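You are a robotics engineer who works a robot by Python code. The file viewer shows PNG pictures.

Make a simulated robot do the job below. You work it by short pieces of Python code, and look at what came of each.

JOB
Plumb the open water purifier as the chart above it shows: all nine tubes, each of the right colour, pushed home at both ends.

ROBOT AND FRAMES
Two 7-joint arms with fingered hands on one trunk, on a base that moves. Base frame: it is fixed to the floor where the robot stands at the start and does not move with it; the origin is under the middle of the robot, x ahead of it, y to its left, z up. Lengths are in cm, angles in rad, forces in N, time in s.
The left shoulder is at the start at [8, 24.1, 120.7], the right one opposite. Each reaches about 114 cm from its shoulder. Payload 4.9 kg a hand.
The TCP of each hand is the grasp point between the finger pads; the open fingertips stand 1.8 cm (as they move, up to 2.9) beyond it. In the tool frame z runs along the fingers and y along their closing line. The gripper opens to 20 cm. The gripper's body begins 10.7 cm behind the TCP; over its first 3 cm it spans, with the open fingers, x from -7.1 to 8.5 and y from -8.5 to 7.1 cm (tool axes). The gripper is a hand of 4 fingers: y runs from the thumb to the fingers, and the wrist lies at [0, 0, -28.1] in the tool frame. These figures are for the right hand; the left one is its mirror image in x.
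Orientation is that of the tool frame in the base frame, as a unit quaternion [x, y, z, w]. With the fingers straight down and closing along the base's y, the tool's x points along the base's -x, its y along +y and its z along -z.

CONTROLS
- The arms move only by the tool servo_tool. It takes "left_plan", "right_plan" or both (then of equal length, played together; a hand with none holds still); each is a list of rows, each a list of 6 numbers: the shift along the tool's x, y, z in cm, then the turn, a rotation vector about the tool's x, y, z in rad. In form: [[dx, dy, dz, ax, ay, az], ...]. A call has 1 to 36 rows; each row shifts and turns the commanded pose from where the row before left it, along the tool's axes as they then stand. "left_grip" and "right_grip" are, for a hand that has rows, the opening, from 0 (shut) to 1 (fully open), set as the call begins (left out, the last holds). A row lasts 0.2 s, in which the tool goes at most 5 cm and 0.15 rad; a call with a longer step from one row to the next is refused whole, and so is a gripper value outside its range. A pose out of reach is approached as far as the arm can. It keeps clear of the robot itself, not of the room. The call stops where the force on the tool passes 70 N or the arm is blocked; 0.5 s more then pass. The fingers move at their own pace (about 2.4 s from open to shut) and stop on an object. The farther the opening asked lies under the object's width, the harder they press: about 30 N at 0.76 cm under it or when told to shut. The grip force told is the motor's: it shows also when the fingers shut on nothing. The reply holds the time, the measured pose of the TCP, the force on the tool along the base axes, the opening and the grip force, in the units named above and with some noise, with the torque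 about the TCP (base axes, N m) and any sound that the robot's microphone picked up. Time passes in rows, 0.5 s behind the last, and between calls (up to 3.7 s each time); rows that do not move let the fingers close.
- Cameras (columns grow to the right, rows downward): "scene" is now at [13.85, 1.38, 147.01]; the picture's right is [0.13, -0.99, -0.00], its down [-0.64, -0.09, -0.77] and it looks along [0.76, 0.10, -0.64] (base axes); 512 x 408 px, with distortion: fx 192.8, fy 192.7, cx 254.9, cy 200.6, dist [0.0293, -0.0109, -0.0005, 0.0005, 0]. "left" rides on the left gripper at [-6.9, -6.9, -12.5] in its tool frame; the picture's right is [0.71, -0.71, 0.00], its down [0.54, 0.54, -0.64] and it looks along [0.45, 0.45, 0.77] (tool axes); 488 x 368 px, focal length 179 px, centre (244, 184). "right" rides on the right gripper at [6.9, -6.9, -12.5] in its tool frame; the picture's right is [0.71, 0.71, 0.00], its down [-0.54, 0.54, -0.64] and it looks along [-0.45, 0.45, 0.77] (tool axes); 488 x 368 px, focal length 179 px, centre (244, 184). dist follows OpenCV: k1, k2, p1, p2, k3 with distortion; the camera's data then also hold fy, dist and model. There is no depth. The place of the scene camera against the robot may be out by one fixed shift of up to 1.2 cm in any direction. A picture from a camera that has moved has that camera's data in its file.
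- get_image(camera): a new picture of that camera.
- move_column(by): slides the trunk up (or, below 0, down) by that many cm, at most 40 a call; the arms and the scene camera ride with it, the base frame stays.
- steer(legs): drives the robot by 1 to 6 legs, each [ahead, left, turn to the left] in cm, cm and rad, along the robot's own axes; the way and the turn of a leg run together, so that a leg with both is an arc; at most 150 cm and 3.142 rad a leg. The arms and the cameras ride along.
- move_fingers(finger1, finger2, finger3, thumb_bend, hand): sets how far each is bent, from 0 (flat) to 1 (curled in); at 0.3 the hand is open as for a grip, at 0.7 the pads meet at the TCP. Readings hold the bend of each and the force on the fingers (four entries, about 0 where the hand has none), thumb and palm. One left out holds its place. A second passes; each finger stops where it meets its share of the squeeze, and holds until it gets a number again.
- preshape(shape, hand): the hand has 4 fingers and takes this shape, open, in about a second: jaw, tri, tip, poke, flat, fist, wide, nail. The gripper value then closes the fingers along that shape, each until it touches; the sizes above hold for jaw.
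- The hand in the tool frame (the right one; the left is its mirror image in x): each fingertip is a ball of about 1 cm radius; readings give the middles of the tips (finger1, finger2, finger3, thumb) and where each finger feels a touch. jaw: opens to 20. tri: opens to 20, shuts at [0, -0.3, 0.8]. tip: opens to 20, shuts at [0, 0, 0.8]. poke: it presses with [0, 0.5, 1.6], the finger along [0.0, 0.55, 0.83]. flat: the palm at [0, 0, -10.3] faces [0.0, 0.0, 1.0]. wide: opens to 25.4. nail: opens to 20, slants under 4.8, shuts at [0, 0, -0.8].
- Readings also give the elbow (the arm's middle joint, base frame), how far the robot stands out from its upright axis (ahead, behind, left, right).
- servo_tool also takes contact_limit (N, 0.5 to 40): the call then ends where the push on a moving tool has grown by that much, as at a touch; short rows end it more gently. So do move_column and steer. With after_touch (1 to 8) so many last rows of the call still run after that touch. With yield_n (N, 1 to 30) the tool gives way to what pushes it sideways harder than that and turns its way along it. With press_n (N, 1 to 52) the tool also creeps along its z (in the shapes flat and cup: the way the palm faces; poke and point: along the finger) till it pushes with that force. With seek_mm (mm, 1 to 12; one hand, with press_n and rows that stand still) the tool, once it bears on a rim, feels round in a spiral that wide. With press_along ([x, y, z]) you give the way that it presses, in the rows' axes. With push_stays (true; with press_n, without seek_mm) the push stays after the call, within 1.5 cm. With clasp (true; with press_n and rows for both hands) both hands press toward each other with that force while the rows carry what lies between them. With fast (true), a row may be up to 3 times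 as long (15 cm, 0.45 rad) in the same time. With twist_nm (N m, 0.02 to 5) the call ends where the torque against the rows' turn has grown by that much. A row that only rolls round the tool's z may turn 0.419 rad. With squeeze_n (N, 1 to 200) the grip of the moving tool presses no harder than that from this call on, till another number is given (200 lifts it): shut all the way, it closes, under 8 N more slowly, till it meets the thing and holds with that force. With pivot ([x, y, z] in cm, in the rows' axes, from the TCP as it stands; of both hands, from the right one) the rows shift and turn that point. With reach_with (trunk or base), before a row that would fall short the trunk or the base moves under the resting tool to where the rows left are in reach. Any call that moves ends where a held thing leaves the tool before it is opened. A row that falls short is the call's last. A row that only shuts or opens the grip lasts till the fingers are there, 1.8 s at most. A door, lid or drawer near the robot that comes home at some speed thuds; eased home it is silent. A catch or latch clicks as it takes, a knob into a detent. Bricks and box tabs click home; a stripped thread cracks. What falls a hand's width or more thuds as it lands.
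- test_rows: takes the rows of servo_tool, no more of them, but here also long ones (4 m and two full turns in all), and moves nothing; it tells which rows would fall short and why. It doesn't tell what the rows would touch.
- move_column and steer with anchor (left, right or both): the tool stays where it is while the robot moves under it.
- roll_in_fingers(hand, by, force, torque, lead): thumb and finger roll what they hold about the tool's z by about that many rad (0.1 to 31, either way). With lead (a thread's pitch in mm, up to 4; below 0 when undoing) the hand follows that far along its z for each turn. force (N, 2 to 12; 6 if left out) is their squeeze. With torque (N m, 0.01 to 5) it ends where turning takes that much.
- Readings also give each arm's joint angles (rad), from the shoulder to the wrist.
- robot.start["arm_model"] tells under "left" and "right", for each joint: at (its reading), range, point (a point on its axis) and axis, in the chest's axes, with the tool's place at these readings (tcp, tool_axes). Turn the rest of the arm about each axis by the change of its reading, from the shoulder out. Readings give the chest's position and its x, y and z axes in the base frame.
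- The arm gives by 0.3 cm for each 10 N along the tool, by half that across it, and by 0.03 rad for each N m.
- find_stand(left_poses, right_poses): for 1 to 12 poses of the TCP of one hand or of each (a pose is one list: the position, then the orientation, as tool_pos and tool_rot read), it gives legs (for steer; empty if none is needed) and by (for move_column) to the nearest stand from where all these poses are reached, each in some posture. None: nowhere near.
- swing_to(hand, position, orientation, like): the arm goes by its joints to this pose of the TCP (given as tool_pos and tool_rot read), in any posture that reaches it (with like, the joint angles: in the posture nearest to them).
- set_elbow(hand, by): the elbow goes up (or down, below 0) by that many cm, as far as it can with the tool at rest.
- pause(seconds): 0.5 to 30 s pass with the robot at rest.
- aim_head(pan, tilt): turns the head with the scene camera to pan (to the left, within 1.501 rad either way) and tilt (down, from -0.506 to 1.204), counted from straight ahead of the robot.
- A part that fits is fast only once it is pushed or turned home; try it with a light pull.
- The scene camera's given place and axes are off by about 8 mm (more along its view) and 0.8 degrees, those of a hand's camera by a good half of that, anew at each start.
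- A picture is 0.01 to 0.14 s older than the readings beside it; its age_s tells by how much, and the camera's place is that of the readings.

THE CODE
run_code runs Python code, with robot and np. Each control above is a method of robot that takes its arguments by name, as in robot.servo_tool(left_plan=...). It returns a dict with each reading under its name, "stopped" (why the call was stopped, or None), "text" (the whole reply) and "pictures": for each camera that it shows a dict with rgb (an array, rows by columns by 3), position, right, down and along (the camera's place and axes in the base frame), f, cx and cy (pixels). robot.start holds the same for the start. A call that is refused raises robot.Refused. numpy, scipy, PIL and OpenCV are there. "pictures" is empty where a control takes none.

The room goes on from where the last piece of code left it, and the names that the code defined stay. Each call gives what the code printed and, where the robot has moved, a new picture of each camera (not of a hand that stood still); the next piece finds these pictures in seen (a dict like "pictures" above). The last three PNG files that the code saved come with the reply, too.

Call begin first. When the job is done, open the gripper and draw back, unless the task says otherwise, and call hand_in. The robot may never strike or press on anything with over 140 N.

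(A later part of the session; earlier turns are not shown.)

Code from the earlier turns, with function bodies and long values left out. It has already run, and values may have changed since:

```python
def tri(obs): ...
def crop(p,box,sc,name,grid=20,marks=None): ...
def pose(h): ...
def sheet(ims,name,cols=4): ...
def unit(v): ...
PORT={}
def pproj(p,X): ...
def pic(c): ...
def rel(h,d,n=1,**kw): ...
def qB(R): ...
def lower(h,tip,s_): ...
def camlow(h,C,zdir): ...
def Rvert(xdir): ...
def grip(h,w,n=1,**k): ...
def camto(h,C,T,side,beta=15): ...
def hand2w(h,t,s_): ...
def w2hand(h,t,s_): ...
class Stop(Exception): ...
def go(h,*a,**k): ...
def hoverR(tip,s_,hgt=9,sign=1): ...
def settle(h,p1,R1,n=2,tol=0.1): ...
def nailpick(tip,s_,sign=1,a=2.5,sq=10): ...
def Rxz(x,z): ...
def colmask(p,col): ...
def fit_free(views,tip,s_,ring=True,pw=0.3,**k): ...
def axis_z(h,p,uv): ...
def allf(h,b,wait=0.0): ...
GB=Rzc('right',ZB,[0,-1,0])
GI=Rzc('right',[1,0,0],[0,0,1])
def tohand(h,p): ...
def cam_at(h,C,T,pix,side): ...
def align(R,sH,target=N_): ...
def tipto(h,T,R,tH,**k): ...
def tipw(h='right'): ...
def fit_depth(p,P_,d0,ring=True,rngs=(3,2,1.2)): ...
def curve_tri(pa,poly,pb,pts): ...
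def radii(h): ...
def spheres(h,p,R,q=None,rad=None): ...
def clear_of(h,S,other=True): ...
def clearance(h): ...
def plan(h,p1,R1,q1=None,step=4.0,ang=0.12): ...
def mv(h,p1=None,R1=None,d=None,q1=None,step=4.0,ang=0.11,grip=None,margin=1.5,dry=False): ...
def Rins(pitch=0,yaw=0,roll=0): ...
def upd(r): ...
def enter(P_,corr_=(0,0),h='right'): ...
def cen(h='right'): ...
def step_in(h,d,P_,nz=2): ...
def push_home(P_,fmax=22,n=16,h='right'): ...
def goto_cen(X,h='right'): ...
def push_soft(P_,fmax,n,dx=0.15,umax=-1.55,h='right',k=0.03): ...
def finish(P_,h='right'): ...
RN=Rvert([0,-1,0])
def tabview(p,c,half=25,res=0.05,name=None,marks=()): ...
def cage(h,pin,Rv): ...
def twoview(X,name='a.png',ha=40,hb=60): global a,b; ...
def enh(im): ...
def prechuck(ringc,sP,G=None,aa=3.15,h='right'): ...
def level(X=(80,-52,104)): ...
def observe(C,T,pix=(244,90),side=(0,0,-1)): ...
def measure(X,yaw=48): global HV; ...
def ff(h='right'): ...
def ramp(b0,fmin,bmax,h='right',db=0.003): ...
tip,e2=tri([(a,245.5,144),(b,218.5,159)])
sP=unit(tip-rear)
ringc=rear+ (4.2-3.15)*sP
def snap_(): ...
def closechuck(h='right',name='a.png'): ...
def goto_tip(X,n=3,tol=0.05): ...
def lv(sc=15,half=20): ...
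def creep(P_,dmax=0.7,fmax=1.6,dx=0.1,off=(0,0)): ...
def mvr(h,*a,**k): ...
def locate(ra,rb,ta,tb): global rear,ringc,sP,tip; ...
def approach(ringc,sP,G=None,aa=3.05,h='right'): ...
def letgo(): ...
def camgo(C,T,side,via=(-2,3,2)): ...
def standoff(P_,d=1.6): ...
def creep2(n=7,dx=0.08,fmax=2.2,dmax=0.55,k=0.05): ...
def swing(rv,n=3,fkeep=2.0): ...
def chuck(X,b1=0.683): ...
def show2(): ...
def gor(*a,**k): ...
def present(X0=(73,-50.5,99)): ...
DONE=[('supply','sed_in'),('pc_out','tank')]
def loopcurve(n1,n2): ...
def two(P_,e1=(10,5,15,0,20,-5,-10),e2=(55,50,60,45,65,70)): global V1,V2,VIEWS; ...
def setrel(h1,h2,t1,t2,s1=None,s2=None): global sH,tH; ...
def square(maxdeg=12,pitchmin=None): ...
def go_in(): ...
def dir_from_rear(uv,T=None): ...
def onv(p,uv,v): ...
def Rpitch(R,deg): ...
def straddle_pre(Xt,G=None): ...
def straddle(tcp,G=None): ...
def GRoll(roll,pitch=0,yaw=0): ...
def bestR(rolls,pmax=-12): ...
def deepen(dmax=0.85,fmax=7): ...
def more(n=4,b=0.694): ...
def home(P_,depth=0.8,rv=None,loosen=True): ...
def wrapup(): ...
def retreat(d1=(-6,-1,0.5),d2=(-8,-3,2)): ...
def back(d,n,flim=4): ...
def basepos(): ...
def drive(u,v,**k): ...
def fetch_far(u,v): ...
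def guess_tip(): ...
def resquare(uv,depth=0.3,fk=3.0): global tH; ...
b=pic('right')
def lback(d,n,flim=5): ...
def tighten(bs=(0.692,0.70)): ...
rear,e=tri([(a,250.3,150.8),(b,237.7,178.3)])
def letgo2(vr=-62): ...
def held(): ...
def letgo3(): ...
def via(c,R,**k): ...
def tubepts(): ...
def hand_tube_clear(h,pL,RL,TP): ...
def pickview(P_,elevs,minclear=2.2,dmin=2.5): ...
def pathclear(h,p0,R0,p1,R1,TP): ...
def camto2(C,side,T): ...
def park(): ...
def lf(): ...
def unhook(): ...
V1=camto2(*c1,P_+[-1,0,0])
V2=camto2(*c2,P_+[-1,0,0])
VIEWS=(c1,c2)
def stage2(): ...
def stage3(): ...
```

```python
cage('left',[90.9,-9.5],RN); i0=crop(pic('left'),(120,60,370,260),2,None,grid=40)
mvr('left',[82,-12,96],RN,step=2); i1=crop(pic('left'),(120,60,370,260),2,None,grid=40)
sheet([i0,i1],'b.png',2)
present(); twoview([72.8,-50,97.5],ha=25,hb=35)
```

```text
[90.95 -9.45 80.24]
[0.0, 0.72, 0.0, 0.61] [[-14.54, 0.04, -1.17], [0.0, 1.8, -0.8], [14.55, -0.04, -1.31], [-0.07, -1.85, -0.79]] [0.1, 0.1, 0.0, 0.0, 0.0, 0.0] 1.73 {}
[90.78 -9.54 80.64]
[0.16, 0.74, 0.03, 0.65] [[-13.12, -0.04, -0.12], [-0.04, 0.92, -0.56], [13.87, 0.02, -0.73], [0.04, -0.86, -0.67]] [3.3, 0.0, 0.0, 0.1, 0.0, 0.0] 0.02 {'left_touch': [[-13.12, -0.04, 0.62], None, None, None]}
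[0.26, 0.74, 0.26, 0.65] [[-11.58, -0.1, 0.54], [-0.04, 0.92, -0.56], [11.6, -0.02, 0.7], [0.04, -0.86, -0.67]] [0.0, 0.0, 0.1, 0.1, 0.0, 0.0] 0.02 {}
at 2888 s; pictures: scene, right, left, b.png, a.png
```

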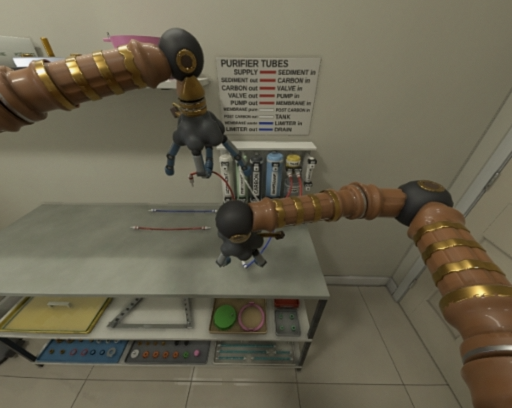

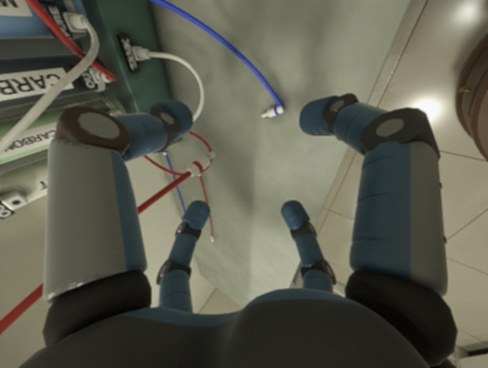

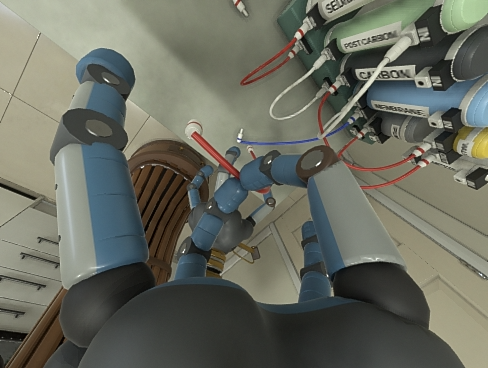

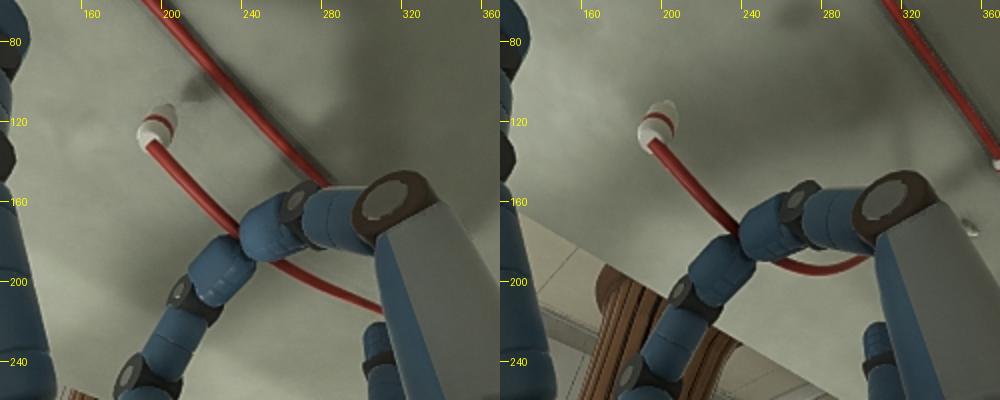

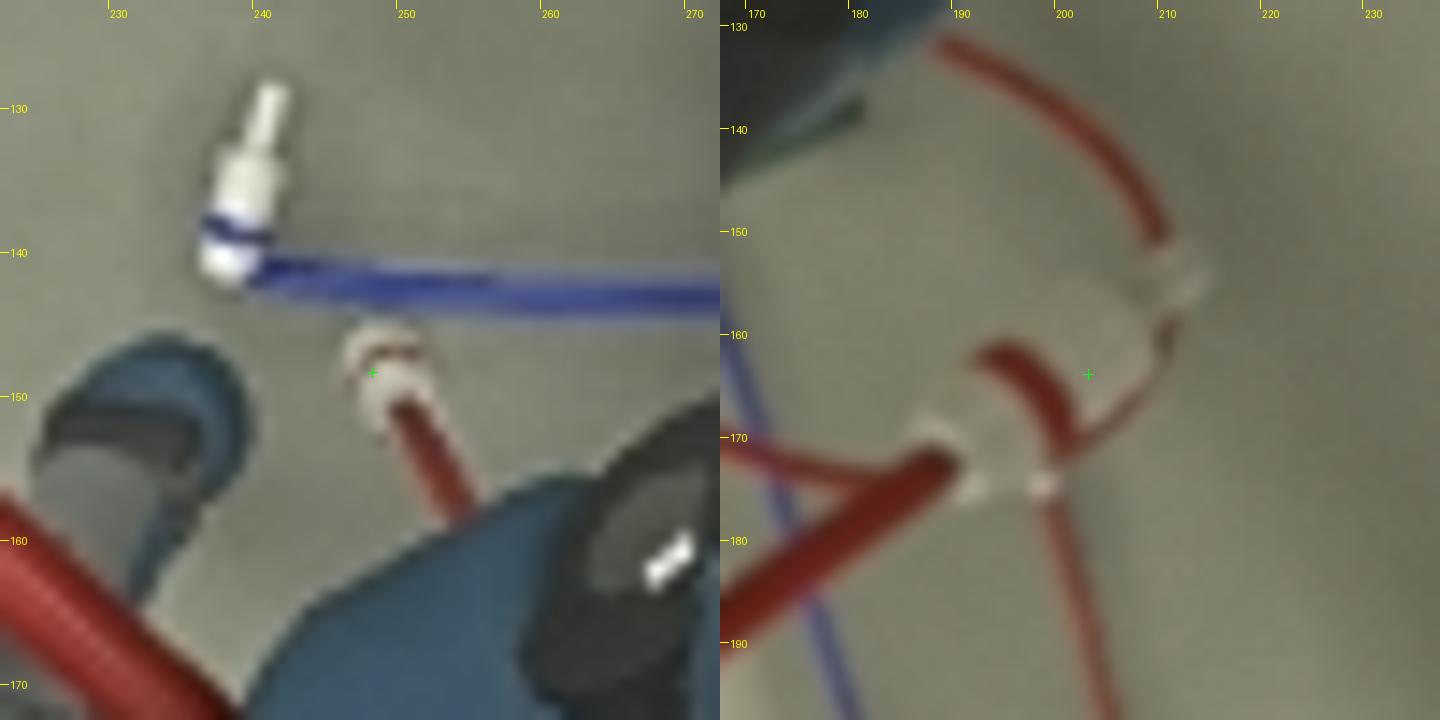

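```python
locate((250.3,151.0),(188.2,173.0),(247.8,145.8),(213.4,153.2))
if abs(np.linalg.norm(rear-tip)-4.2)<0.5: approach(ringc,sP,aa=3.45)
```

```text
[ 72.93 -49.95  99.69] [array([ 0.3, -0. ]), array([0.5, 0.4])] [ 72.98 -50.29  95.4 ] [array([ 0.2, -0. ]), array([0.3, 0.2])] 4.301450197740786
[ 0.01 -0.08 -1.  ] [ 72.94 -50.03  98.64]
[ 72.92 -49.99  98.98]
at 2894 s; pictures: scene, right, b.png, a.png
```

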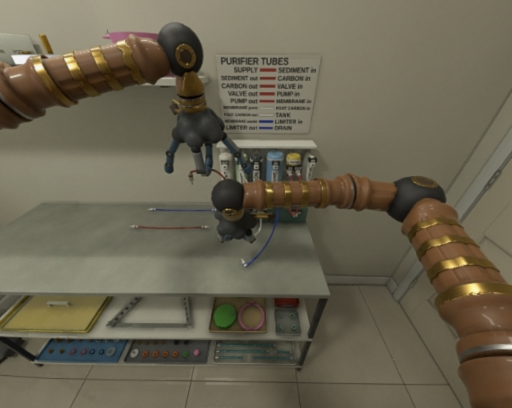

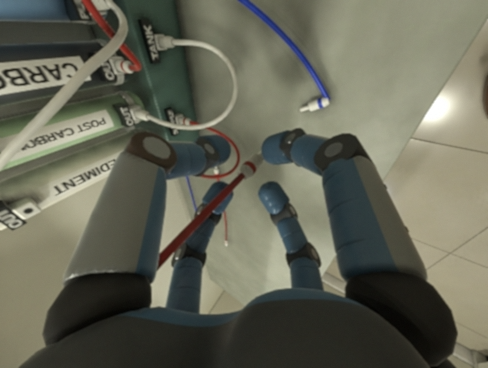

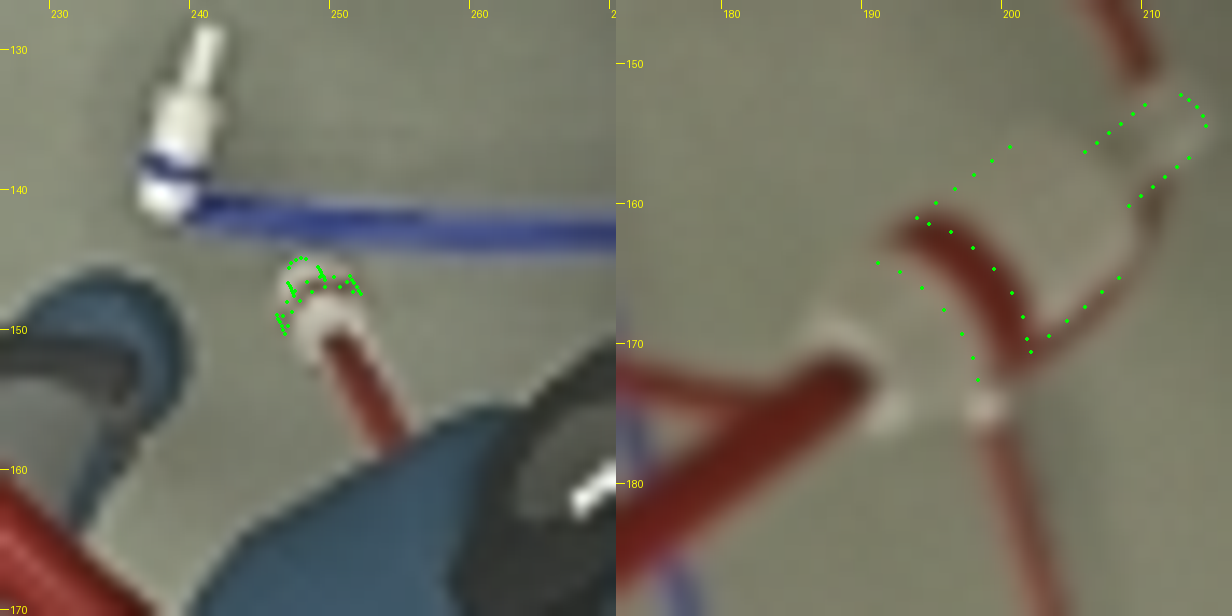

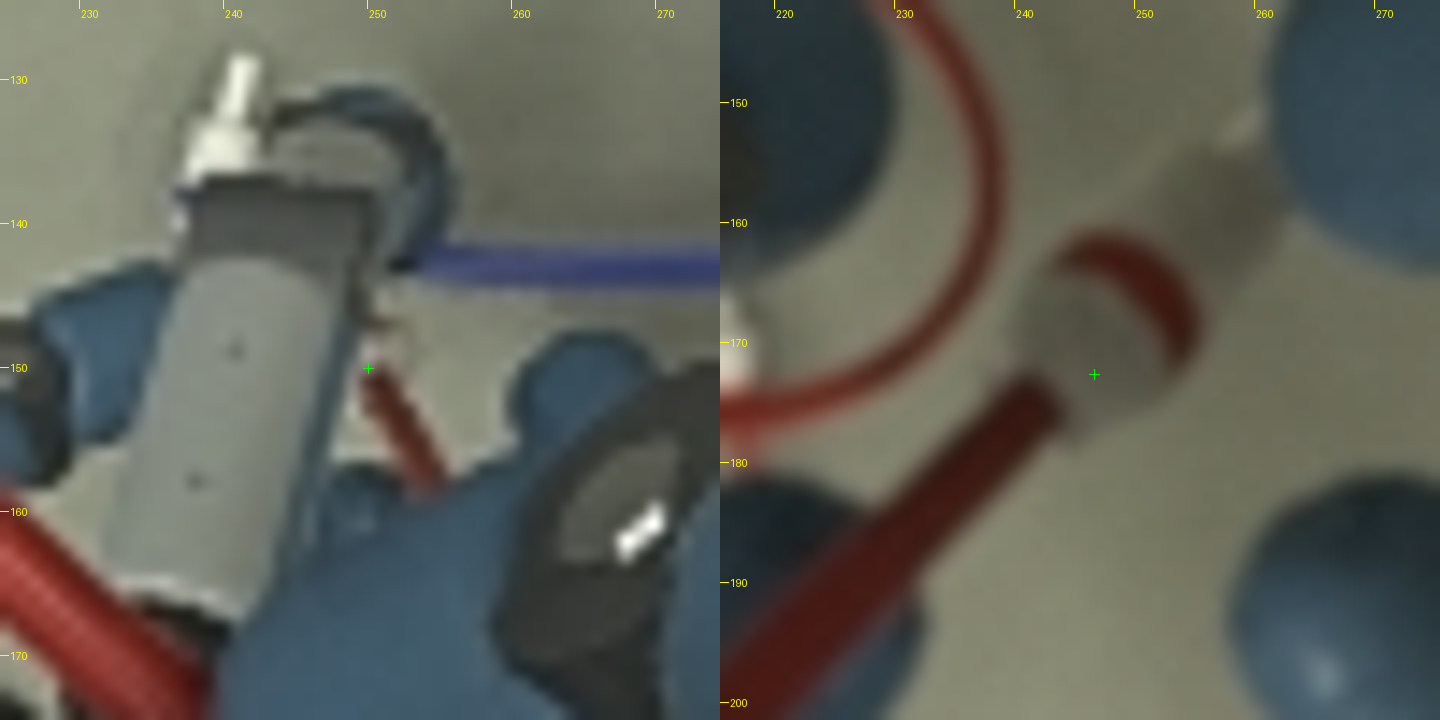

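```python
def chuckpx(uv,tgt=(239.8,177.0),b1=0.685):
    p=b; dep=(cen()-p['position'])@p['along']
    d=-(np.array(p['right'])*(tgt[0]-uv[0])+np.array(p['down'])*(tgt[1]-uv[1]))*dep/p['f']; print('shift',d)
    if np.linalg.norm(d)>0.05: rel('right',d,1); upd(robot.pause(seconds=0.5))
    chuck(cen(),b1=b1)
chuckpx((241.2,175.5))
if ff().min()>1.3: letgo3()
```

```text
shift [-0.06 -0.1  -0.15]
[2.9 2.2 3.9 2.8] [1.53 1.49 1.46 1.53] [[0.8, -0.08, 1.09], [0.07, 0.59, 0.94], [-0.67, -0.02, 0.85], [-0.01, -0.67, 0.68]]
[2.9 2.2 4.  2.7] [1.53 1.49 1.46 1.53] [[0.78, -0.13, 1.12], [-0.05, 0.54, 0.9], [-0.73, 0.02, 0.82], [-0.01, -0.68, 0.78]]
[ 72.83 -50.03  98.83]
right 23.4 [2.9 2.2 3.7 2.9]
left 21.2 [2.9 2.2 3.8 2.8]
right 23.8 [2.9 2.2 3.8 2.9]
left 21.7 [2.9 2.2 3.8 2.8]
right 23.5 [3.  2.2 3.7 2.8]
left 20.9 [2.9 2.2 3.7 2.8]
right 21.2 [2.7 2.3 3.1 2.7]
left 20.6 [2.8 2.6 3.2 2.6]
[0.68, 0.69, 0.68, 0.67] [[1.47, 0.04, 0.87], [-0.12, 1.43, 0.74], [-1.41, -0.04, 0.72], [-0.07, -1.5, 0.74]] [2.8, 2.4, 3.0, 0.0, 2.7, 0.1] 0.56 {'right_touch': [[0.67, -0.09, 1.15], [0.03, 0.56, 0.89], [-0.79, 0.06, 0.82], [-0.02, -0.62, 0.85]]}
at 2926 s; pictures: scene, right, left, a.png, b.png
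```

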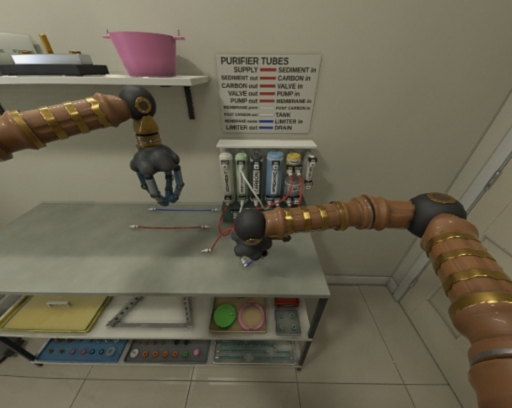

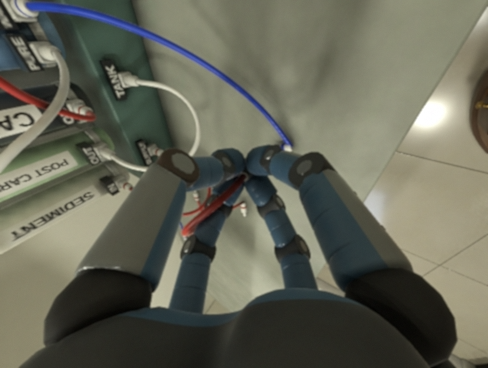

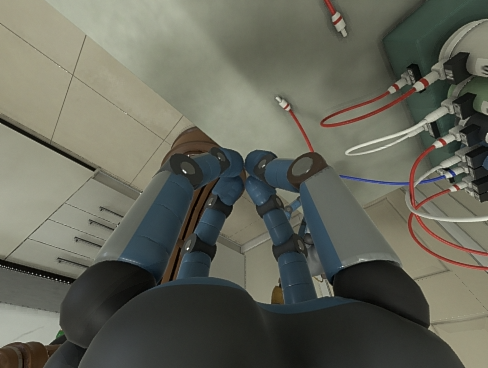

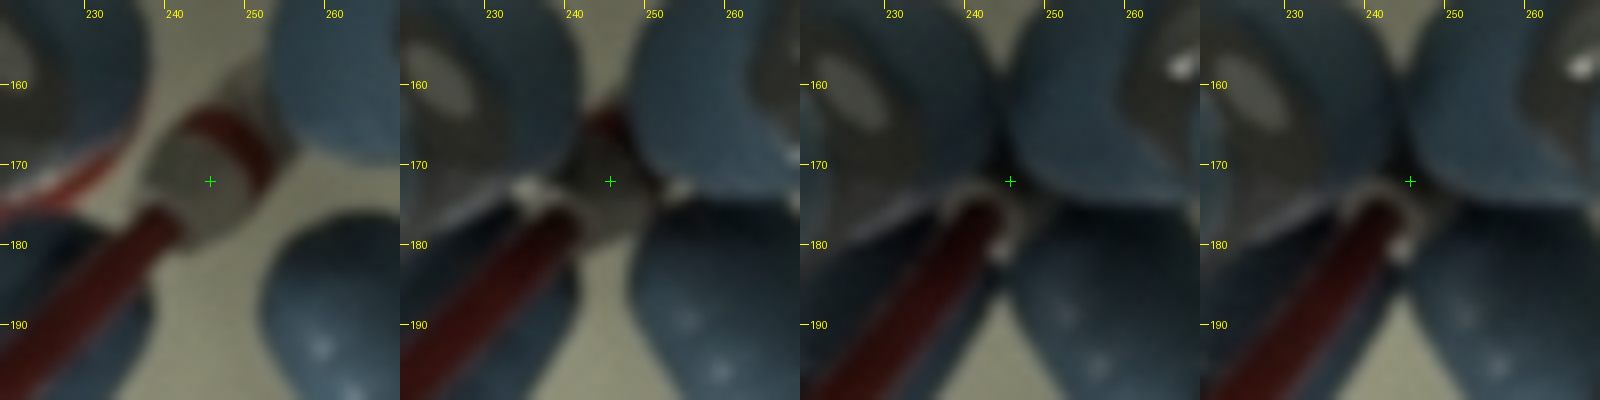

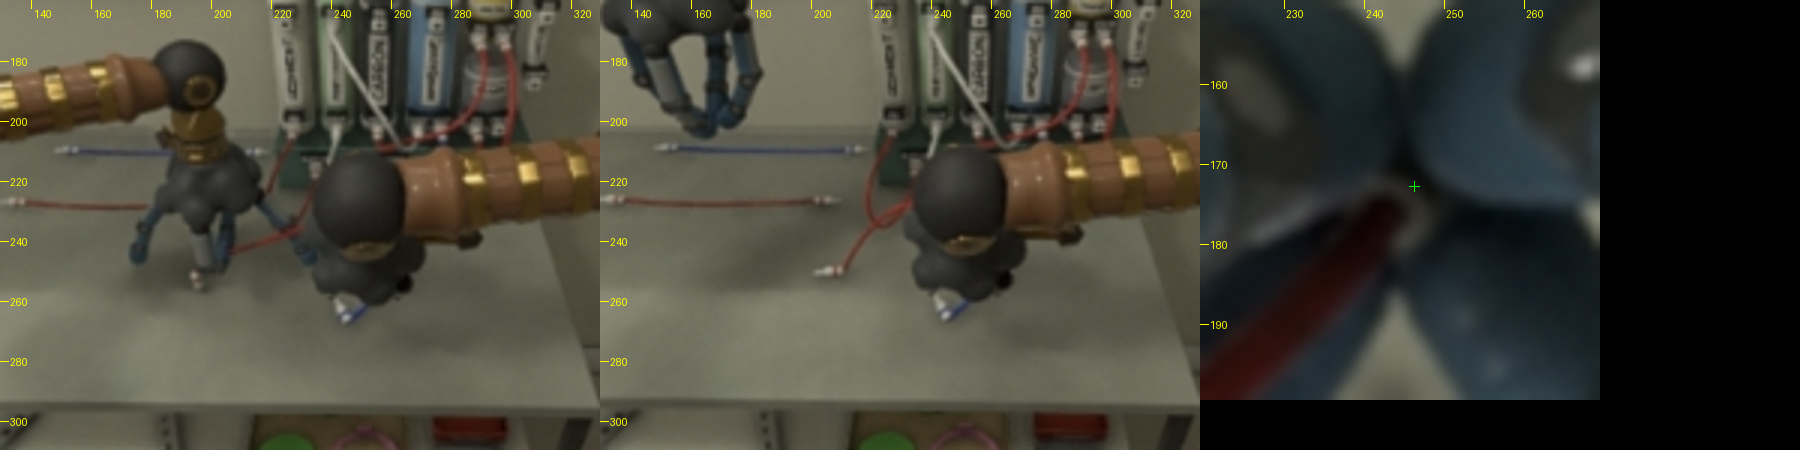

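```python
ims=[via((71,-54,108),GB)]; via((72,-56,119),GB)
ims.append(via((74,-68,120),GRoll(30,25,0)))
ims.append(via((83,-68,116),GRoll(-20,15,16)))
P_=np.array(PORT['m_in']); tH=np.array([1.15,0.9,4.3]); sH=unit(tH-np.array([0,0,.85])); GA_=bestR([-30])[0]
ims.append(via(P_+[-2.2,0,0]-GA_@(tH-np.array([0,0,.85])),GA_,margin=0.3)); print(tipw()-P_)
sheet(ims,'b.png',4)
mvr('left',[76,-40,124],RN,step=3)
two(P_,e1=(25,30,20,35),e2=(68,72,65,75,62))
```

```text
[ 71.17 -53.97 108.09] [-0.15  0.56 -0.04] [2.9 2.4 3.1 2.7] [1.47 1.44 1.41 1.5 ]
[ 71.95 -55.85 118.89] [-0.16 -0.11 -0.44] [2.7 2.4 2.9 2.7] [1.47 1.44 1.41 1.5 ]
[ 74.09 -68.19 120.03] [ 0.39  0.05 -0.46] [2.7 2.4 3.  2.6] [1.47 1.41 1.41 1.5 ]
[ 83.   -67.95 115.86] [ 0.    0.09 -0.21] [2.6 2.4 3.  2.5] [1.47 1.41 1.41 1.5 ]
-30 14.3 [ 0.92  0.3  -0.25] [ 1. -0.  0.]
[ 91.73 -64.77 112.54] [ 0.11 -0.02 -0.36] [2.6 2.5 3.  2.6] [1.47 1.41 1.41 1.5 ]
[-2.3  -0.03 -0.04]
view (25, 20, 26, 0, np.float64(6.7)) [ 93.28 -57.83 123.35]
view (68, 20, 26, 0, 9) [ 93.28 -67.04 125.17]
[0.68, 0.69, 0.69, 0.67] [[1.47, 0.04, 0.87], [-0.1, 1.41, 0.79], [-1.41, -0.04, 0.72], [-0.07, -1.5, 0.74]] [2.7, 2.4, 2.9, 0.0, 2.6, 0.0] 0.56 {'right_touch': [[0.72, -0.04, 1.11], [0.04, 0.52, 0.88], [-0.59, -0.04, 0.86], [-0.07, -0.68, 0.72]]}
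at 2955 s; pictures: scene, right, left, b.png, a.png
```

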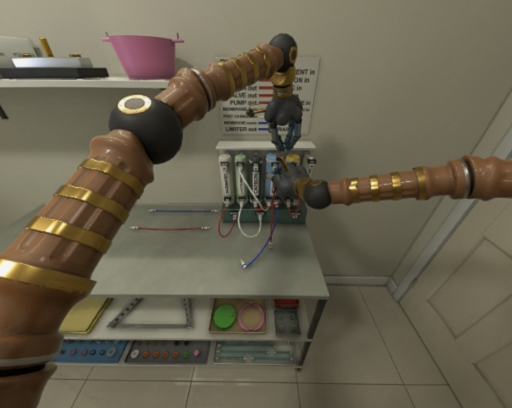

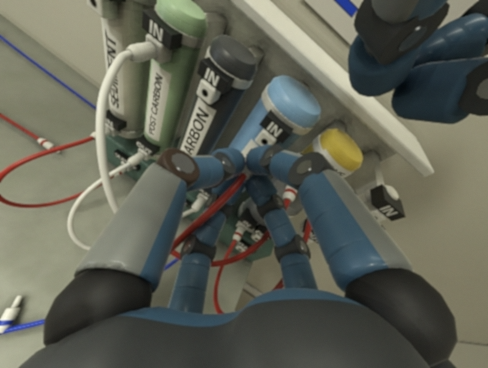

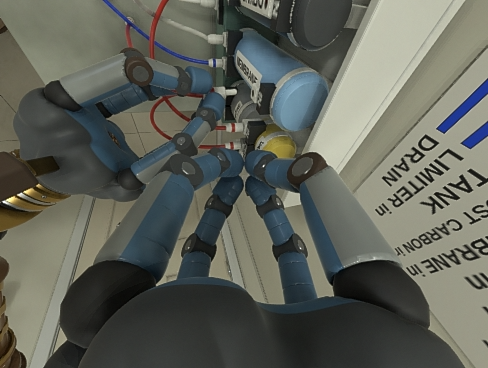

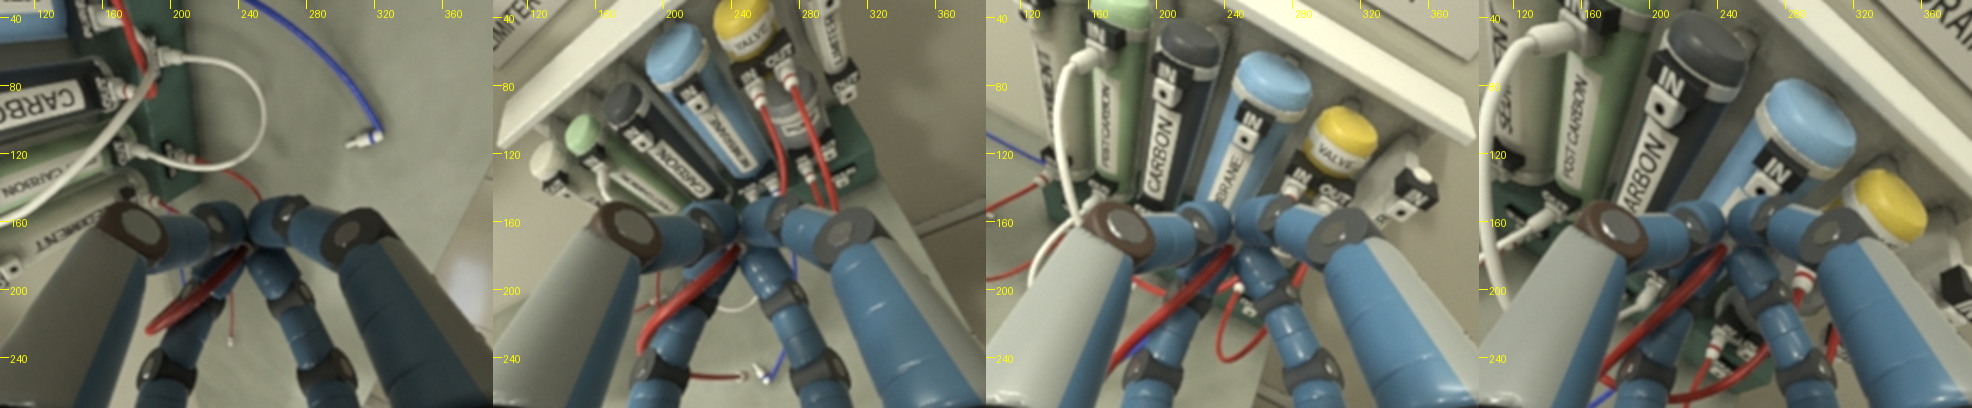

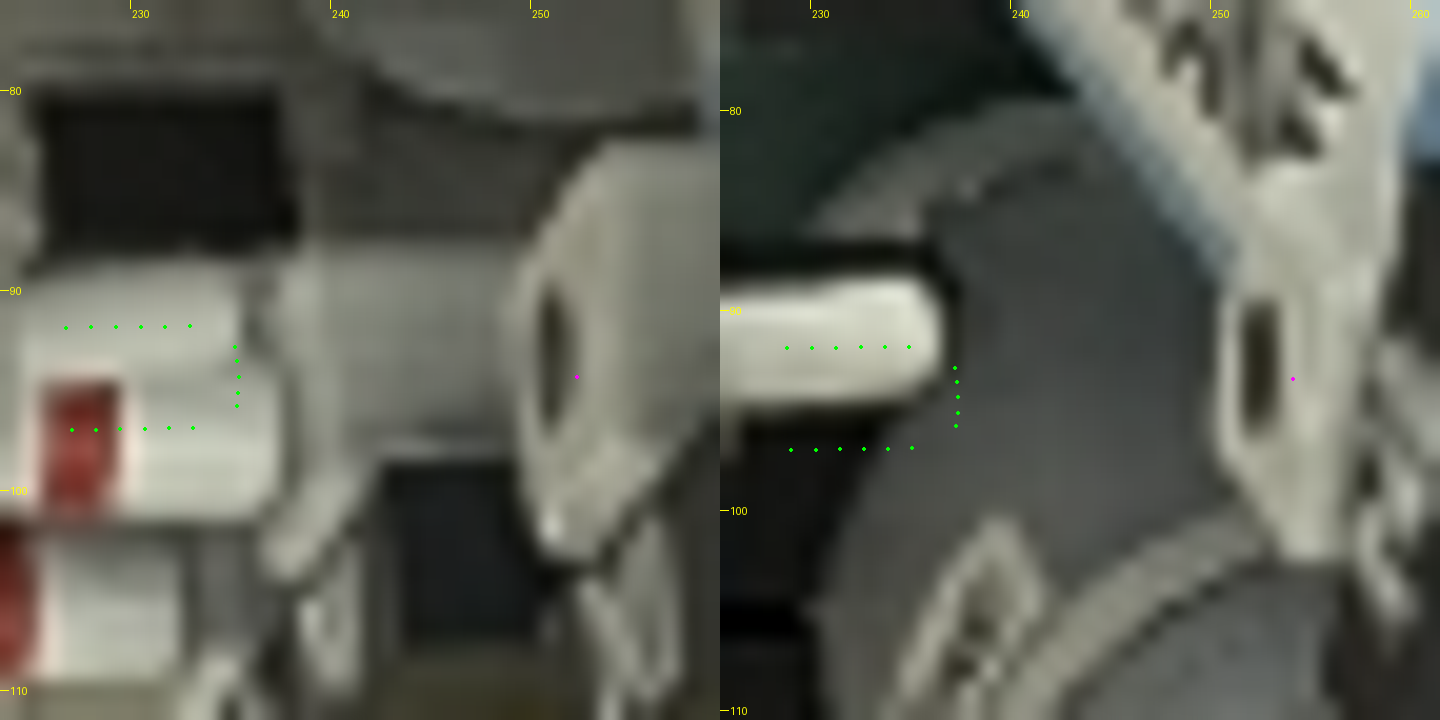

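```python
setrel((251.15,93.5),(252.4,92.9),(234.6,91.5),(235.7,91.4),(224.4,92.0),(225.3,91.9))
square()
def recheck(d=0.6):
    global V1,V2
    goto_tip(P_+[-d,0,0],n=2); upd(robot.pause(seconds=0.5))
    pl=pose('left')[0]; ds=[np.linalg.norm(pl-cam_at('left',c[0],P_+[-1,0,0],(244,90),c[1])[0]) for c in VIEWS]
    if ds[1]<ds[0]: V2=pic('left'); V1=camto2(*VIEWS[0],P_+[-1,0,0])
    else: V1=pic('left'); V2=camto2(*VIEWS[1],P_+[-1,0,0])
    show2()
recheck()
```

```text
hole [-0.19  0.03 -0.1 ] [array([-0.2, -0. ]), array([ 0.2, -0. ])] tip-hole [-2.23  0.11 -0.22] [array([-0.2, -0. ]), array([ 0.2, -0. ])] model [-2.32 -0.14 -0.08]
dir [ 1.    0.03 -0.02] [array([-0.4, -0. ]), array([ 0.4, -0. ])] by centre [ 1.    0.06 -0.04]
[1.01 0.73 4.49] [0.27 0.2  0.94] [ 1.    0.05 -0.03]
tip [-0.57 -0.09 -0.03]
[0.68, 0.69, 0.69, 0.67] [[1.47, 0.04, 0.87], [-0.1, 1.41, 0.79], [-1.41, -0.04, 0.72], [-0.07, -1.5, 0.74]] [2.7, 2.4, 2.8, 0.0, 2.6, 0.0] 0.56 {'right_touch': [[0.72, -0.06, 1.12], [0.05, 0.58, 0.91], [-0.63, -0.06, 0.77], [-0.02, -0.77, 0.83]]}
at 2961 s; pictures: scene, right, left, a.png
```

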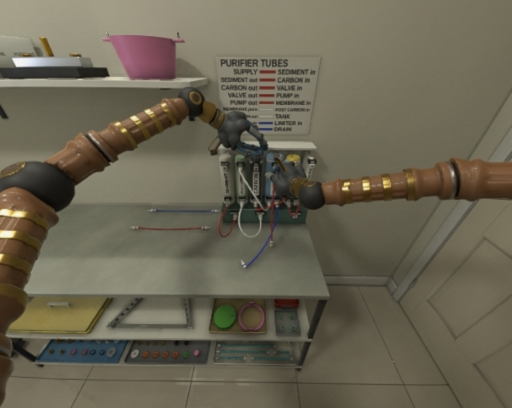

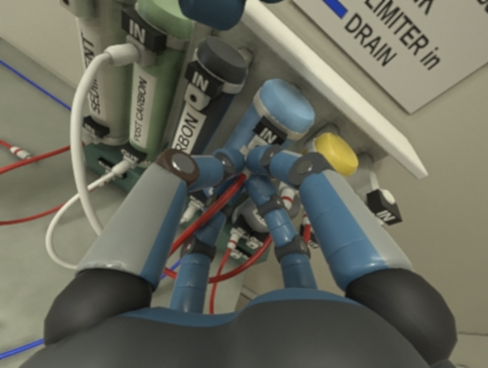

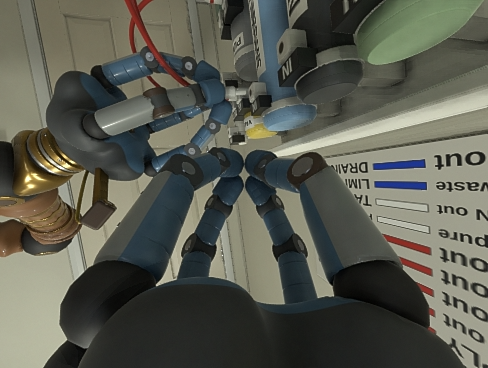

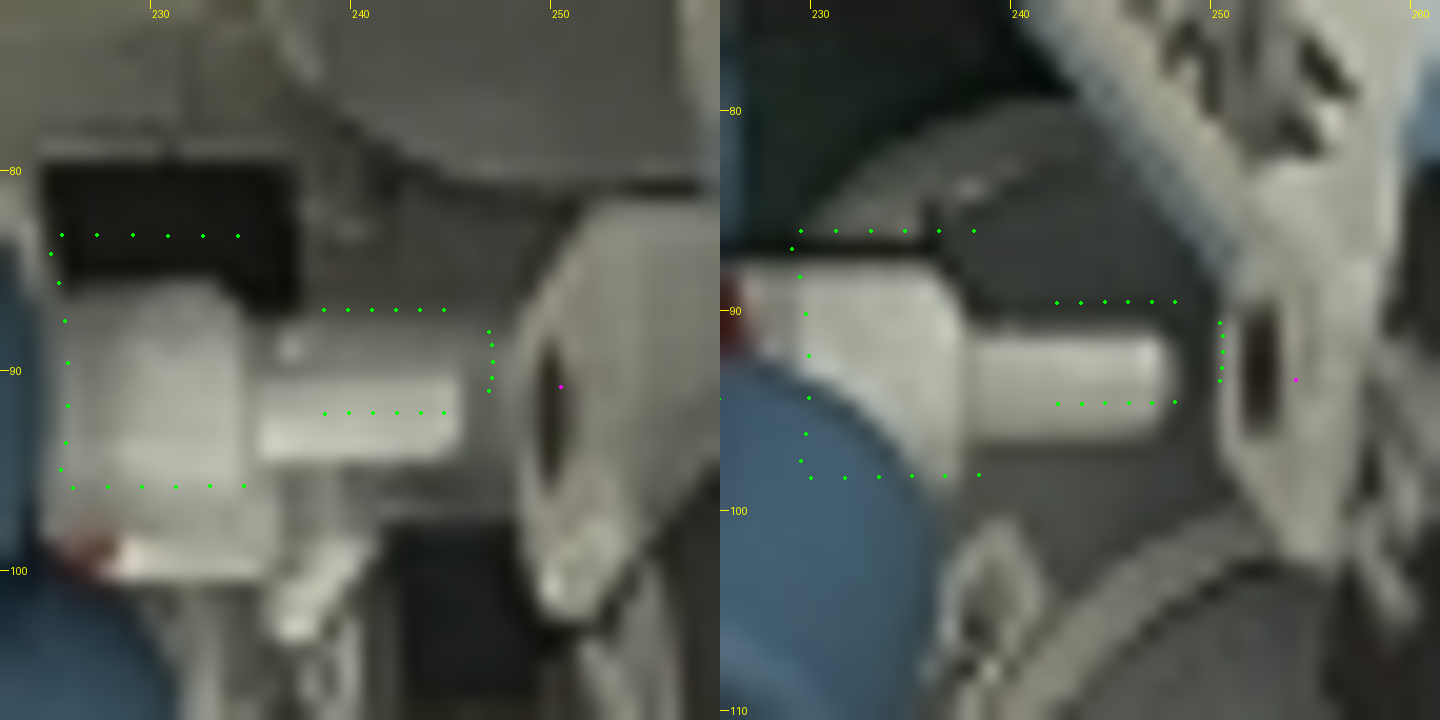

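```python
def fine(h1,h2,t1,t2):
    global tH
    H_,e=tri([(V1,*h1),(V2,*h2)]); T_,e2=tri([(V1,*t1),(V2,*t2)]); d=T_-H_; print('tip-hole',d)
    if np.hypot(d[1],d[2])>0.05: rel('right',[0,-d[1],-d[2]],1)
    upd(robot.pause(seconds=0.5))
    ps=[]
    for i in range(3): upd(robot.pause(seconds=0.5)); p,R=pose('right'); ps.append(R.T@(P_+[d[0],0,0]-p))
    tH=np.mean(ps,0); i0=lv(sc=12)
    n=int(max(0,-d[0]-0.25)/0.2)
    for i in range(n): rel('right',[0.2,0,0],1)
    d,F=creep2(12,dx=0.09,fmax=1.7,dmax=0.55); sheet([i0,lv(sc=12),snap_()],'a.png',3)
fine((250.0,92.25),(252.5,93.1),(244.8,91.8),(247.4,93.75))
```

```text
tip-hole [-0.65 -0.13 -0.11]
[-0.37 -0.03 -0.18] [-0.18 -0.35 -0.25] [2.7 2.5 2.9 2.6]
[-0.34 -0.06 -0.17] [-0.04 -0.06 -0.38] [2.6 2.5 3.  2.6]
[-0.41 -0.12 -0.13] [-0.02  0.07 -0.36] [2.7 2.4 3.  2.6]
[-0.22 -0.09 -0.06] [-0.57 -0.21 -0.31] [2.7 2.4 3.  2.5]
[-0.1  -0.08 -0.11] [ 0.12  0.09 -0.51] [2.7 2.4 2.9 2.6]
[-0.08 -0.11 -0.12] [-0.56  0.   -0.26] [2.7 2.4 2.9 2.5]
[ 0.05 -0.27 -0.2 ] [-0.25 -0.02  0.04] [2.6 2.4 2.9 2.6]
[ 0.08 -0.3  -0.21] [ 0.02 -0.21 -0.4 ] [2.7 2.5 3.1 2.6]
[ 0.33 -0.11 -0.15] [-0.04  0.21 -0.27] [2.9 2.4 2.9 2.6]
[ 0.33 -0.11 -0.15] [ 0.12 -0.61  0.28] [2.9 2.5 2.8 2.7]
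[ 0.37 -0.11  0.03] [-1.02  0.17 -0.06] [2.6 2.4 3.3 2.7]
[ 0.27 -0.11 -0.05] [-2.07  0.28 -0.39] [2.7 2.4 3.6 3.2]
at 2976 s; pictures: scene, right, a.png
```

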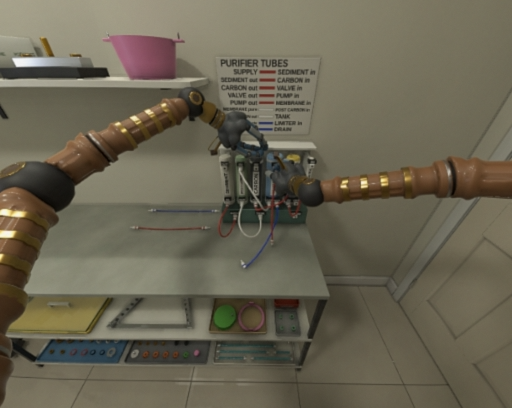

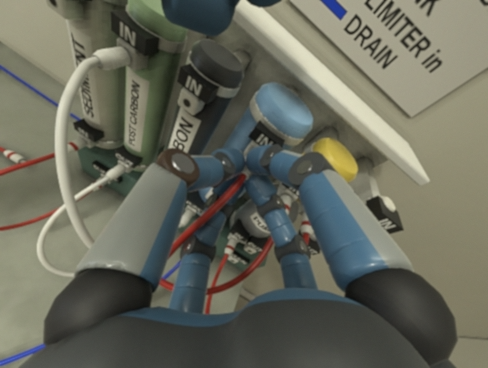

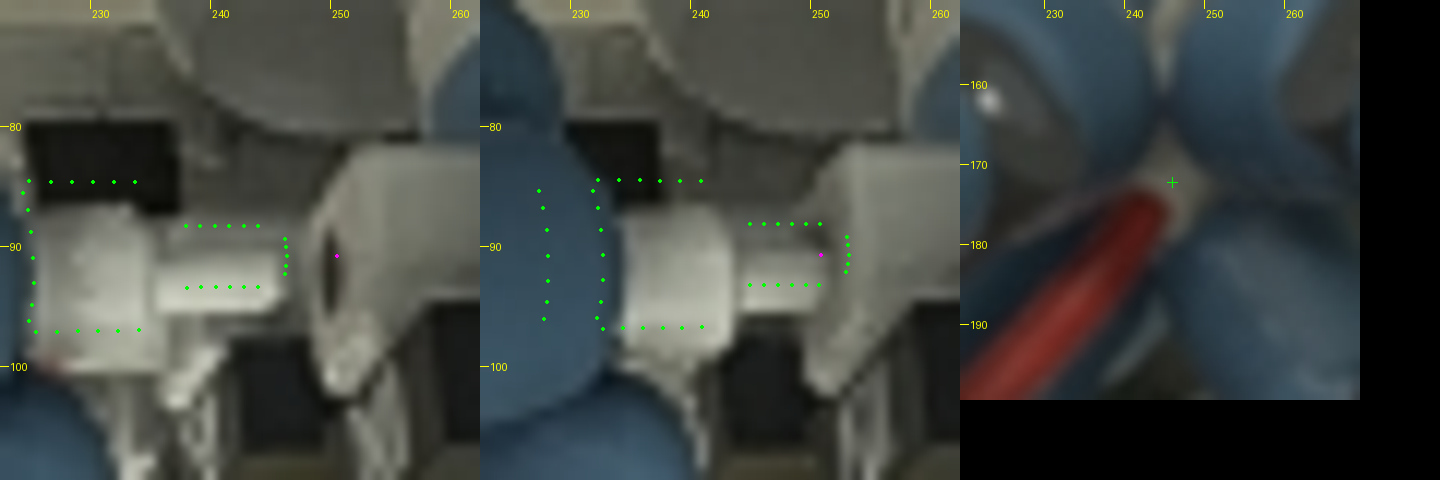

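```python
stage2()
```

```text
[ 0.45  0.02 -0.15] [-2.94  0.05 -0.31] [3.2 2.7 3.5 3.3]
[ 0.48  0.01 -0.13] [-3.09 -0.08  0.02] [3.1 2.7 3.6 3.3]
0.692 [3.5 4.5 3.4 5.5] [1.31 1.61 1.48 1.19] [-0.14 -0.3   0.17] [ 0.38 -0.03  0.01]
0.7 [ 8.9 13.7 10.3 12.2] [1.29 1.72 1.27 0.9 ] [-5.76  0.56  0.89] [ 0.3  -0.04  0.05]
[ 0.32 -0.02  0.08] [-7.51  0.18  0.79] [ 8.7 14.  10.8 12.2]
[ 0.35 -0.02  0.04] [-9.51 -0.28  1.03] [ 8.9 13.9 11.  13. ]
[] [-3.36  0.04  0.28]
at 2983 s; pictures: scene, right, a.png
```

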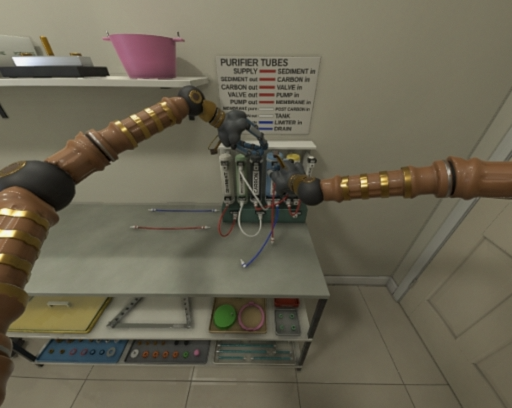

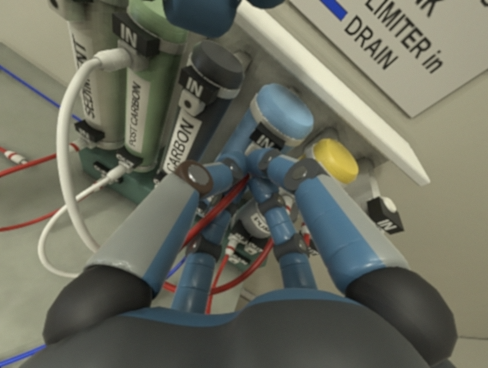

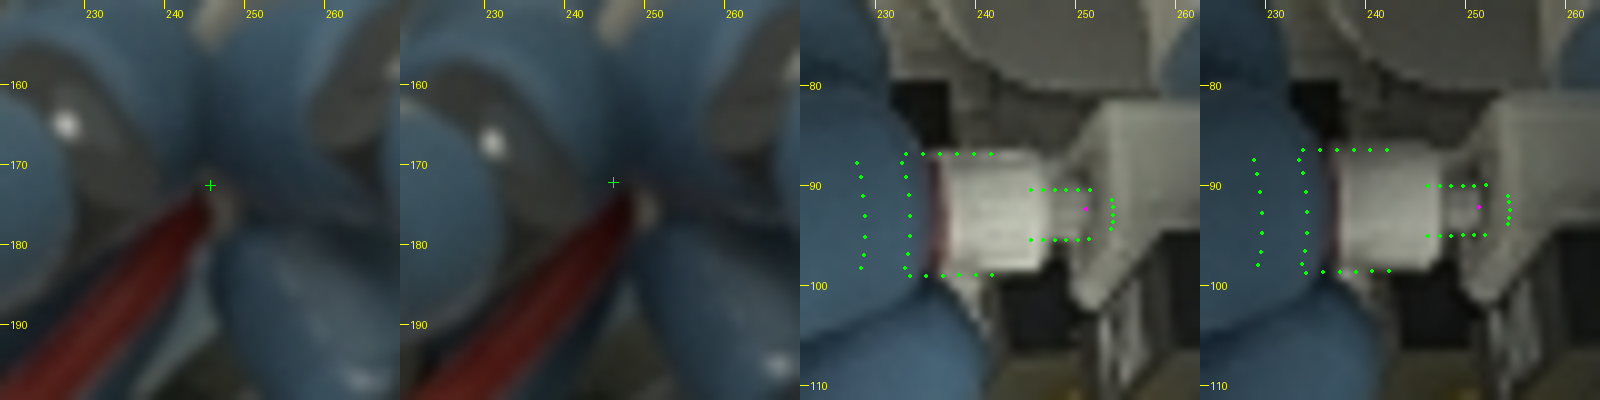

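```python
stage3()
```

```text
[-2.94  0.04  0.01] [-7.29 -1.36  0.48] [7.8, 10.2, 9.9, 7.6]
[-2.97  0.12  0.2 ] [-9.45  0.84  1.26] [11.0, 7.0, 10.9, 9.8]
[-2.77  0.05  0.22] [-9.38  0.24 -0.15] [5.4, 6.4, 9.8, 10.0]
heard snap
[-2.68  0.08  0.24] [-8.95  0.15  0.73] [11.7, 7.1, 11.6, 7.4]
['snap']
[-2.52  0.01  0.19] [-9.74  0.13  0.55] [11.5, 6.9, 11.9, 7.7]
[-2.44  0.09  0.19] [-11.45  -0.1    0.93] [9.0, 6.2, 11.8, 7.3]
[-2.34  0.14  0.29] [-11.82   1.13   1.97] [11.9, 5.9, 12.8, 9.7]
[-2.37  0.12  0.28] [-6.29  2.29  2.26] [11.1, 5.3, 11.6, 9.1]
[-2.56  0.07  0.28] [-1.35  2.47  0.71] [9.3, 4.9, 10.9, 8.7]
[-2.6   0.07  0.24] [1.48 2.19 1.6 ] [8.9, 5.0, 9.7, 8.4]
[-2.61  0.13  0.35] [3.91 2.63 1.02] [7.8, 5.0, 8.9, 8.0]
pull 3.911316645620681 moved -0.2726813392274323
held True
fit (np.float64(24.109413413114325), np.float64(1.4500000000000006))
True
at 2998 s; pictures: scene, right, a.png, b.png
```

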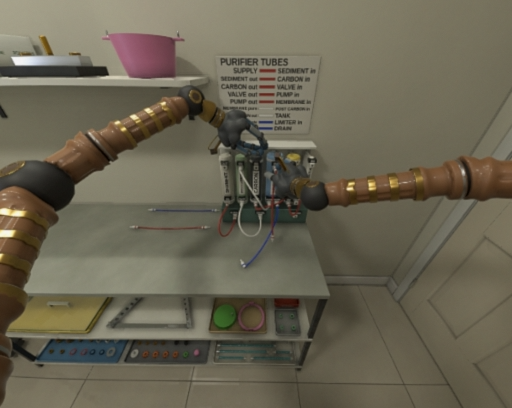

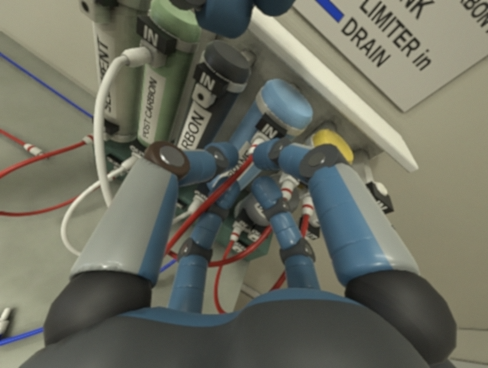

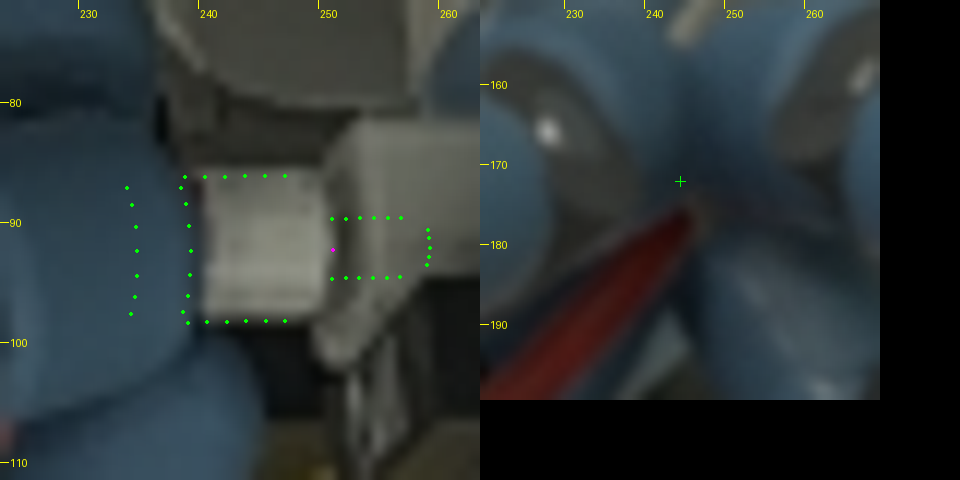

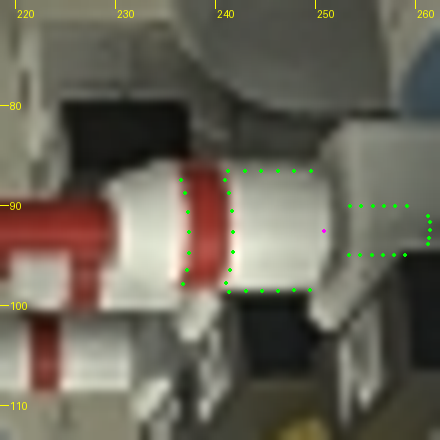

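```python
lback([-5,3,3],2)
grip('right',4.5,3); back([-5,-2.5,1.5],5); back([-6,-4,1],4)
mvr('right',[76,-78,110],GI); upd(robot.pause(seconds=1))
pl=pic('left'); pr=pic('right'); Xg=np.array([88.5,-64.74,108])
sheet([crop(pl,(100,0,300,150),4.5,None,grid=10,marks=pproj(pl,Xg)),crop(pr,(80,30,280,180),4.5,None,grid=10,marks=pproj(pr,Xg))],'a.png',2)
crop(pic('scene'),(200,140,330,280),6,'b.png',grid=20)
```

```text
[ 90.99 -56.2  124.9 ] [-0.38  0.29  0.  ]
[ 88.31 -54.76 126.49] [-0.28 -0.33  0.16]
at 3016 s; pictures: scene, right, left, a.png, b.png
```

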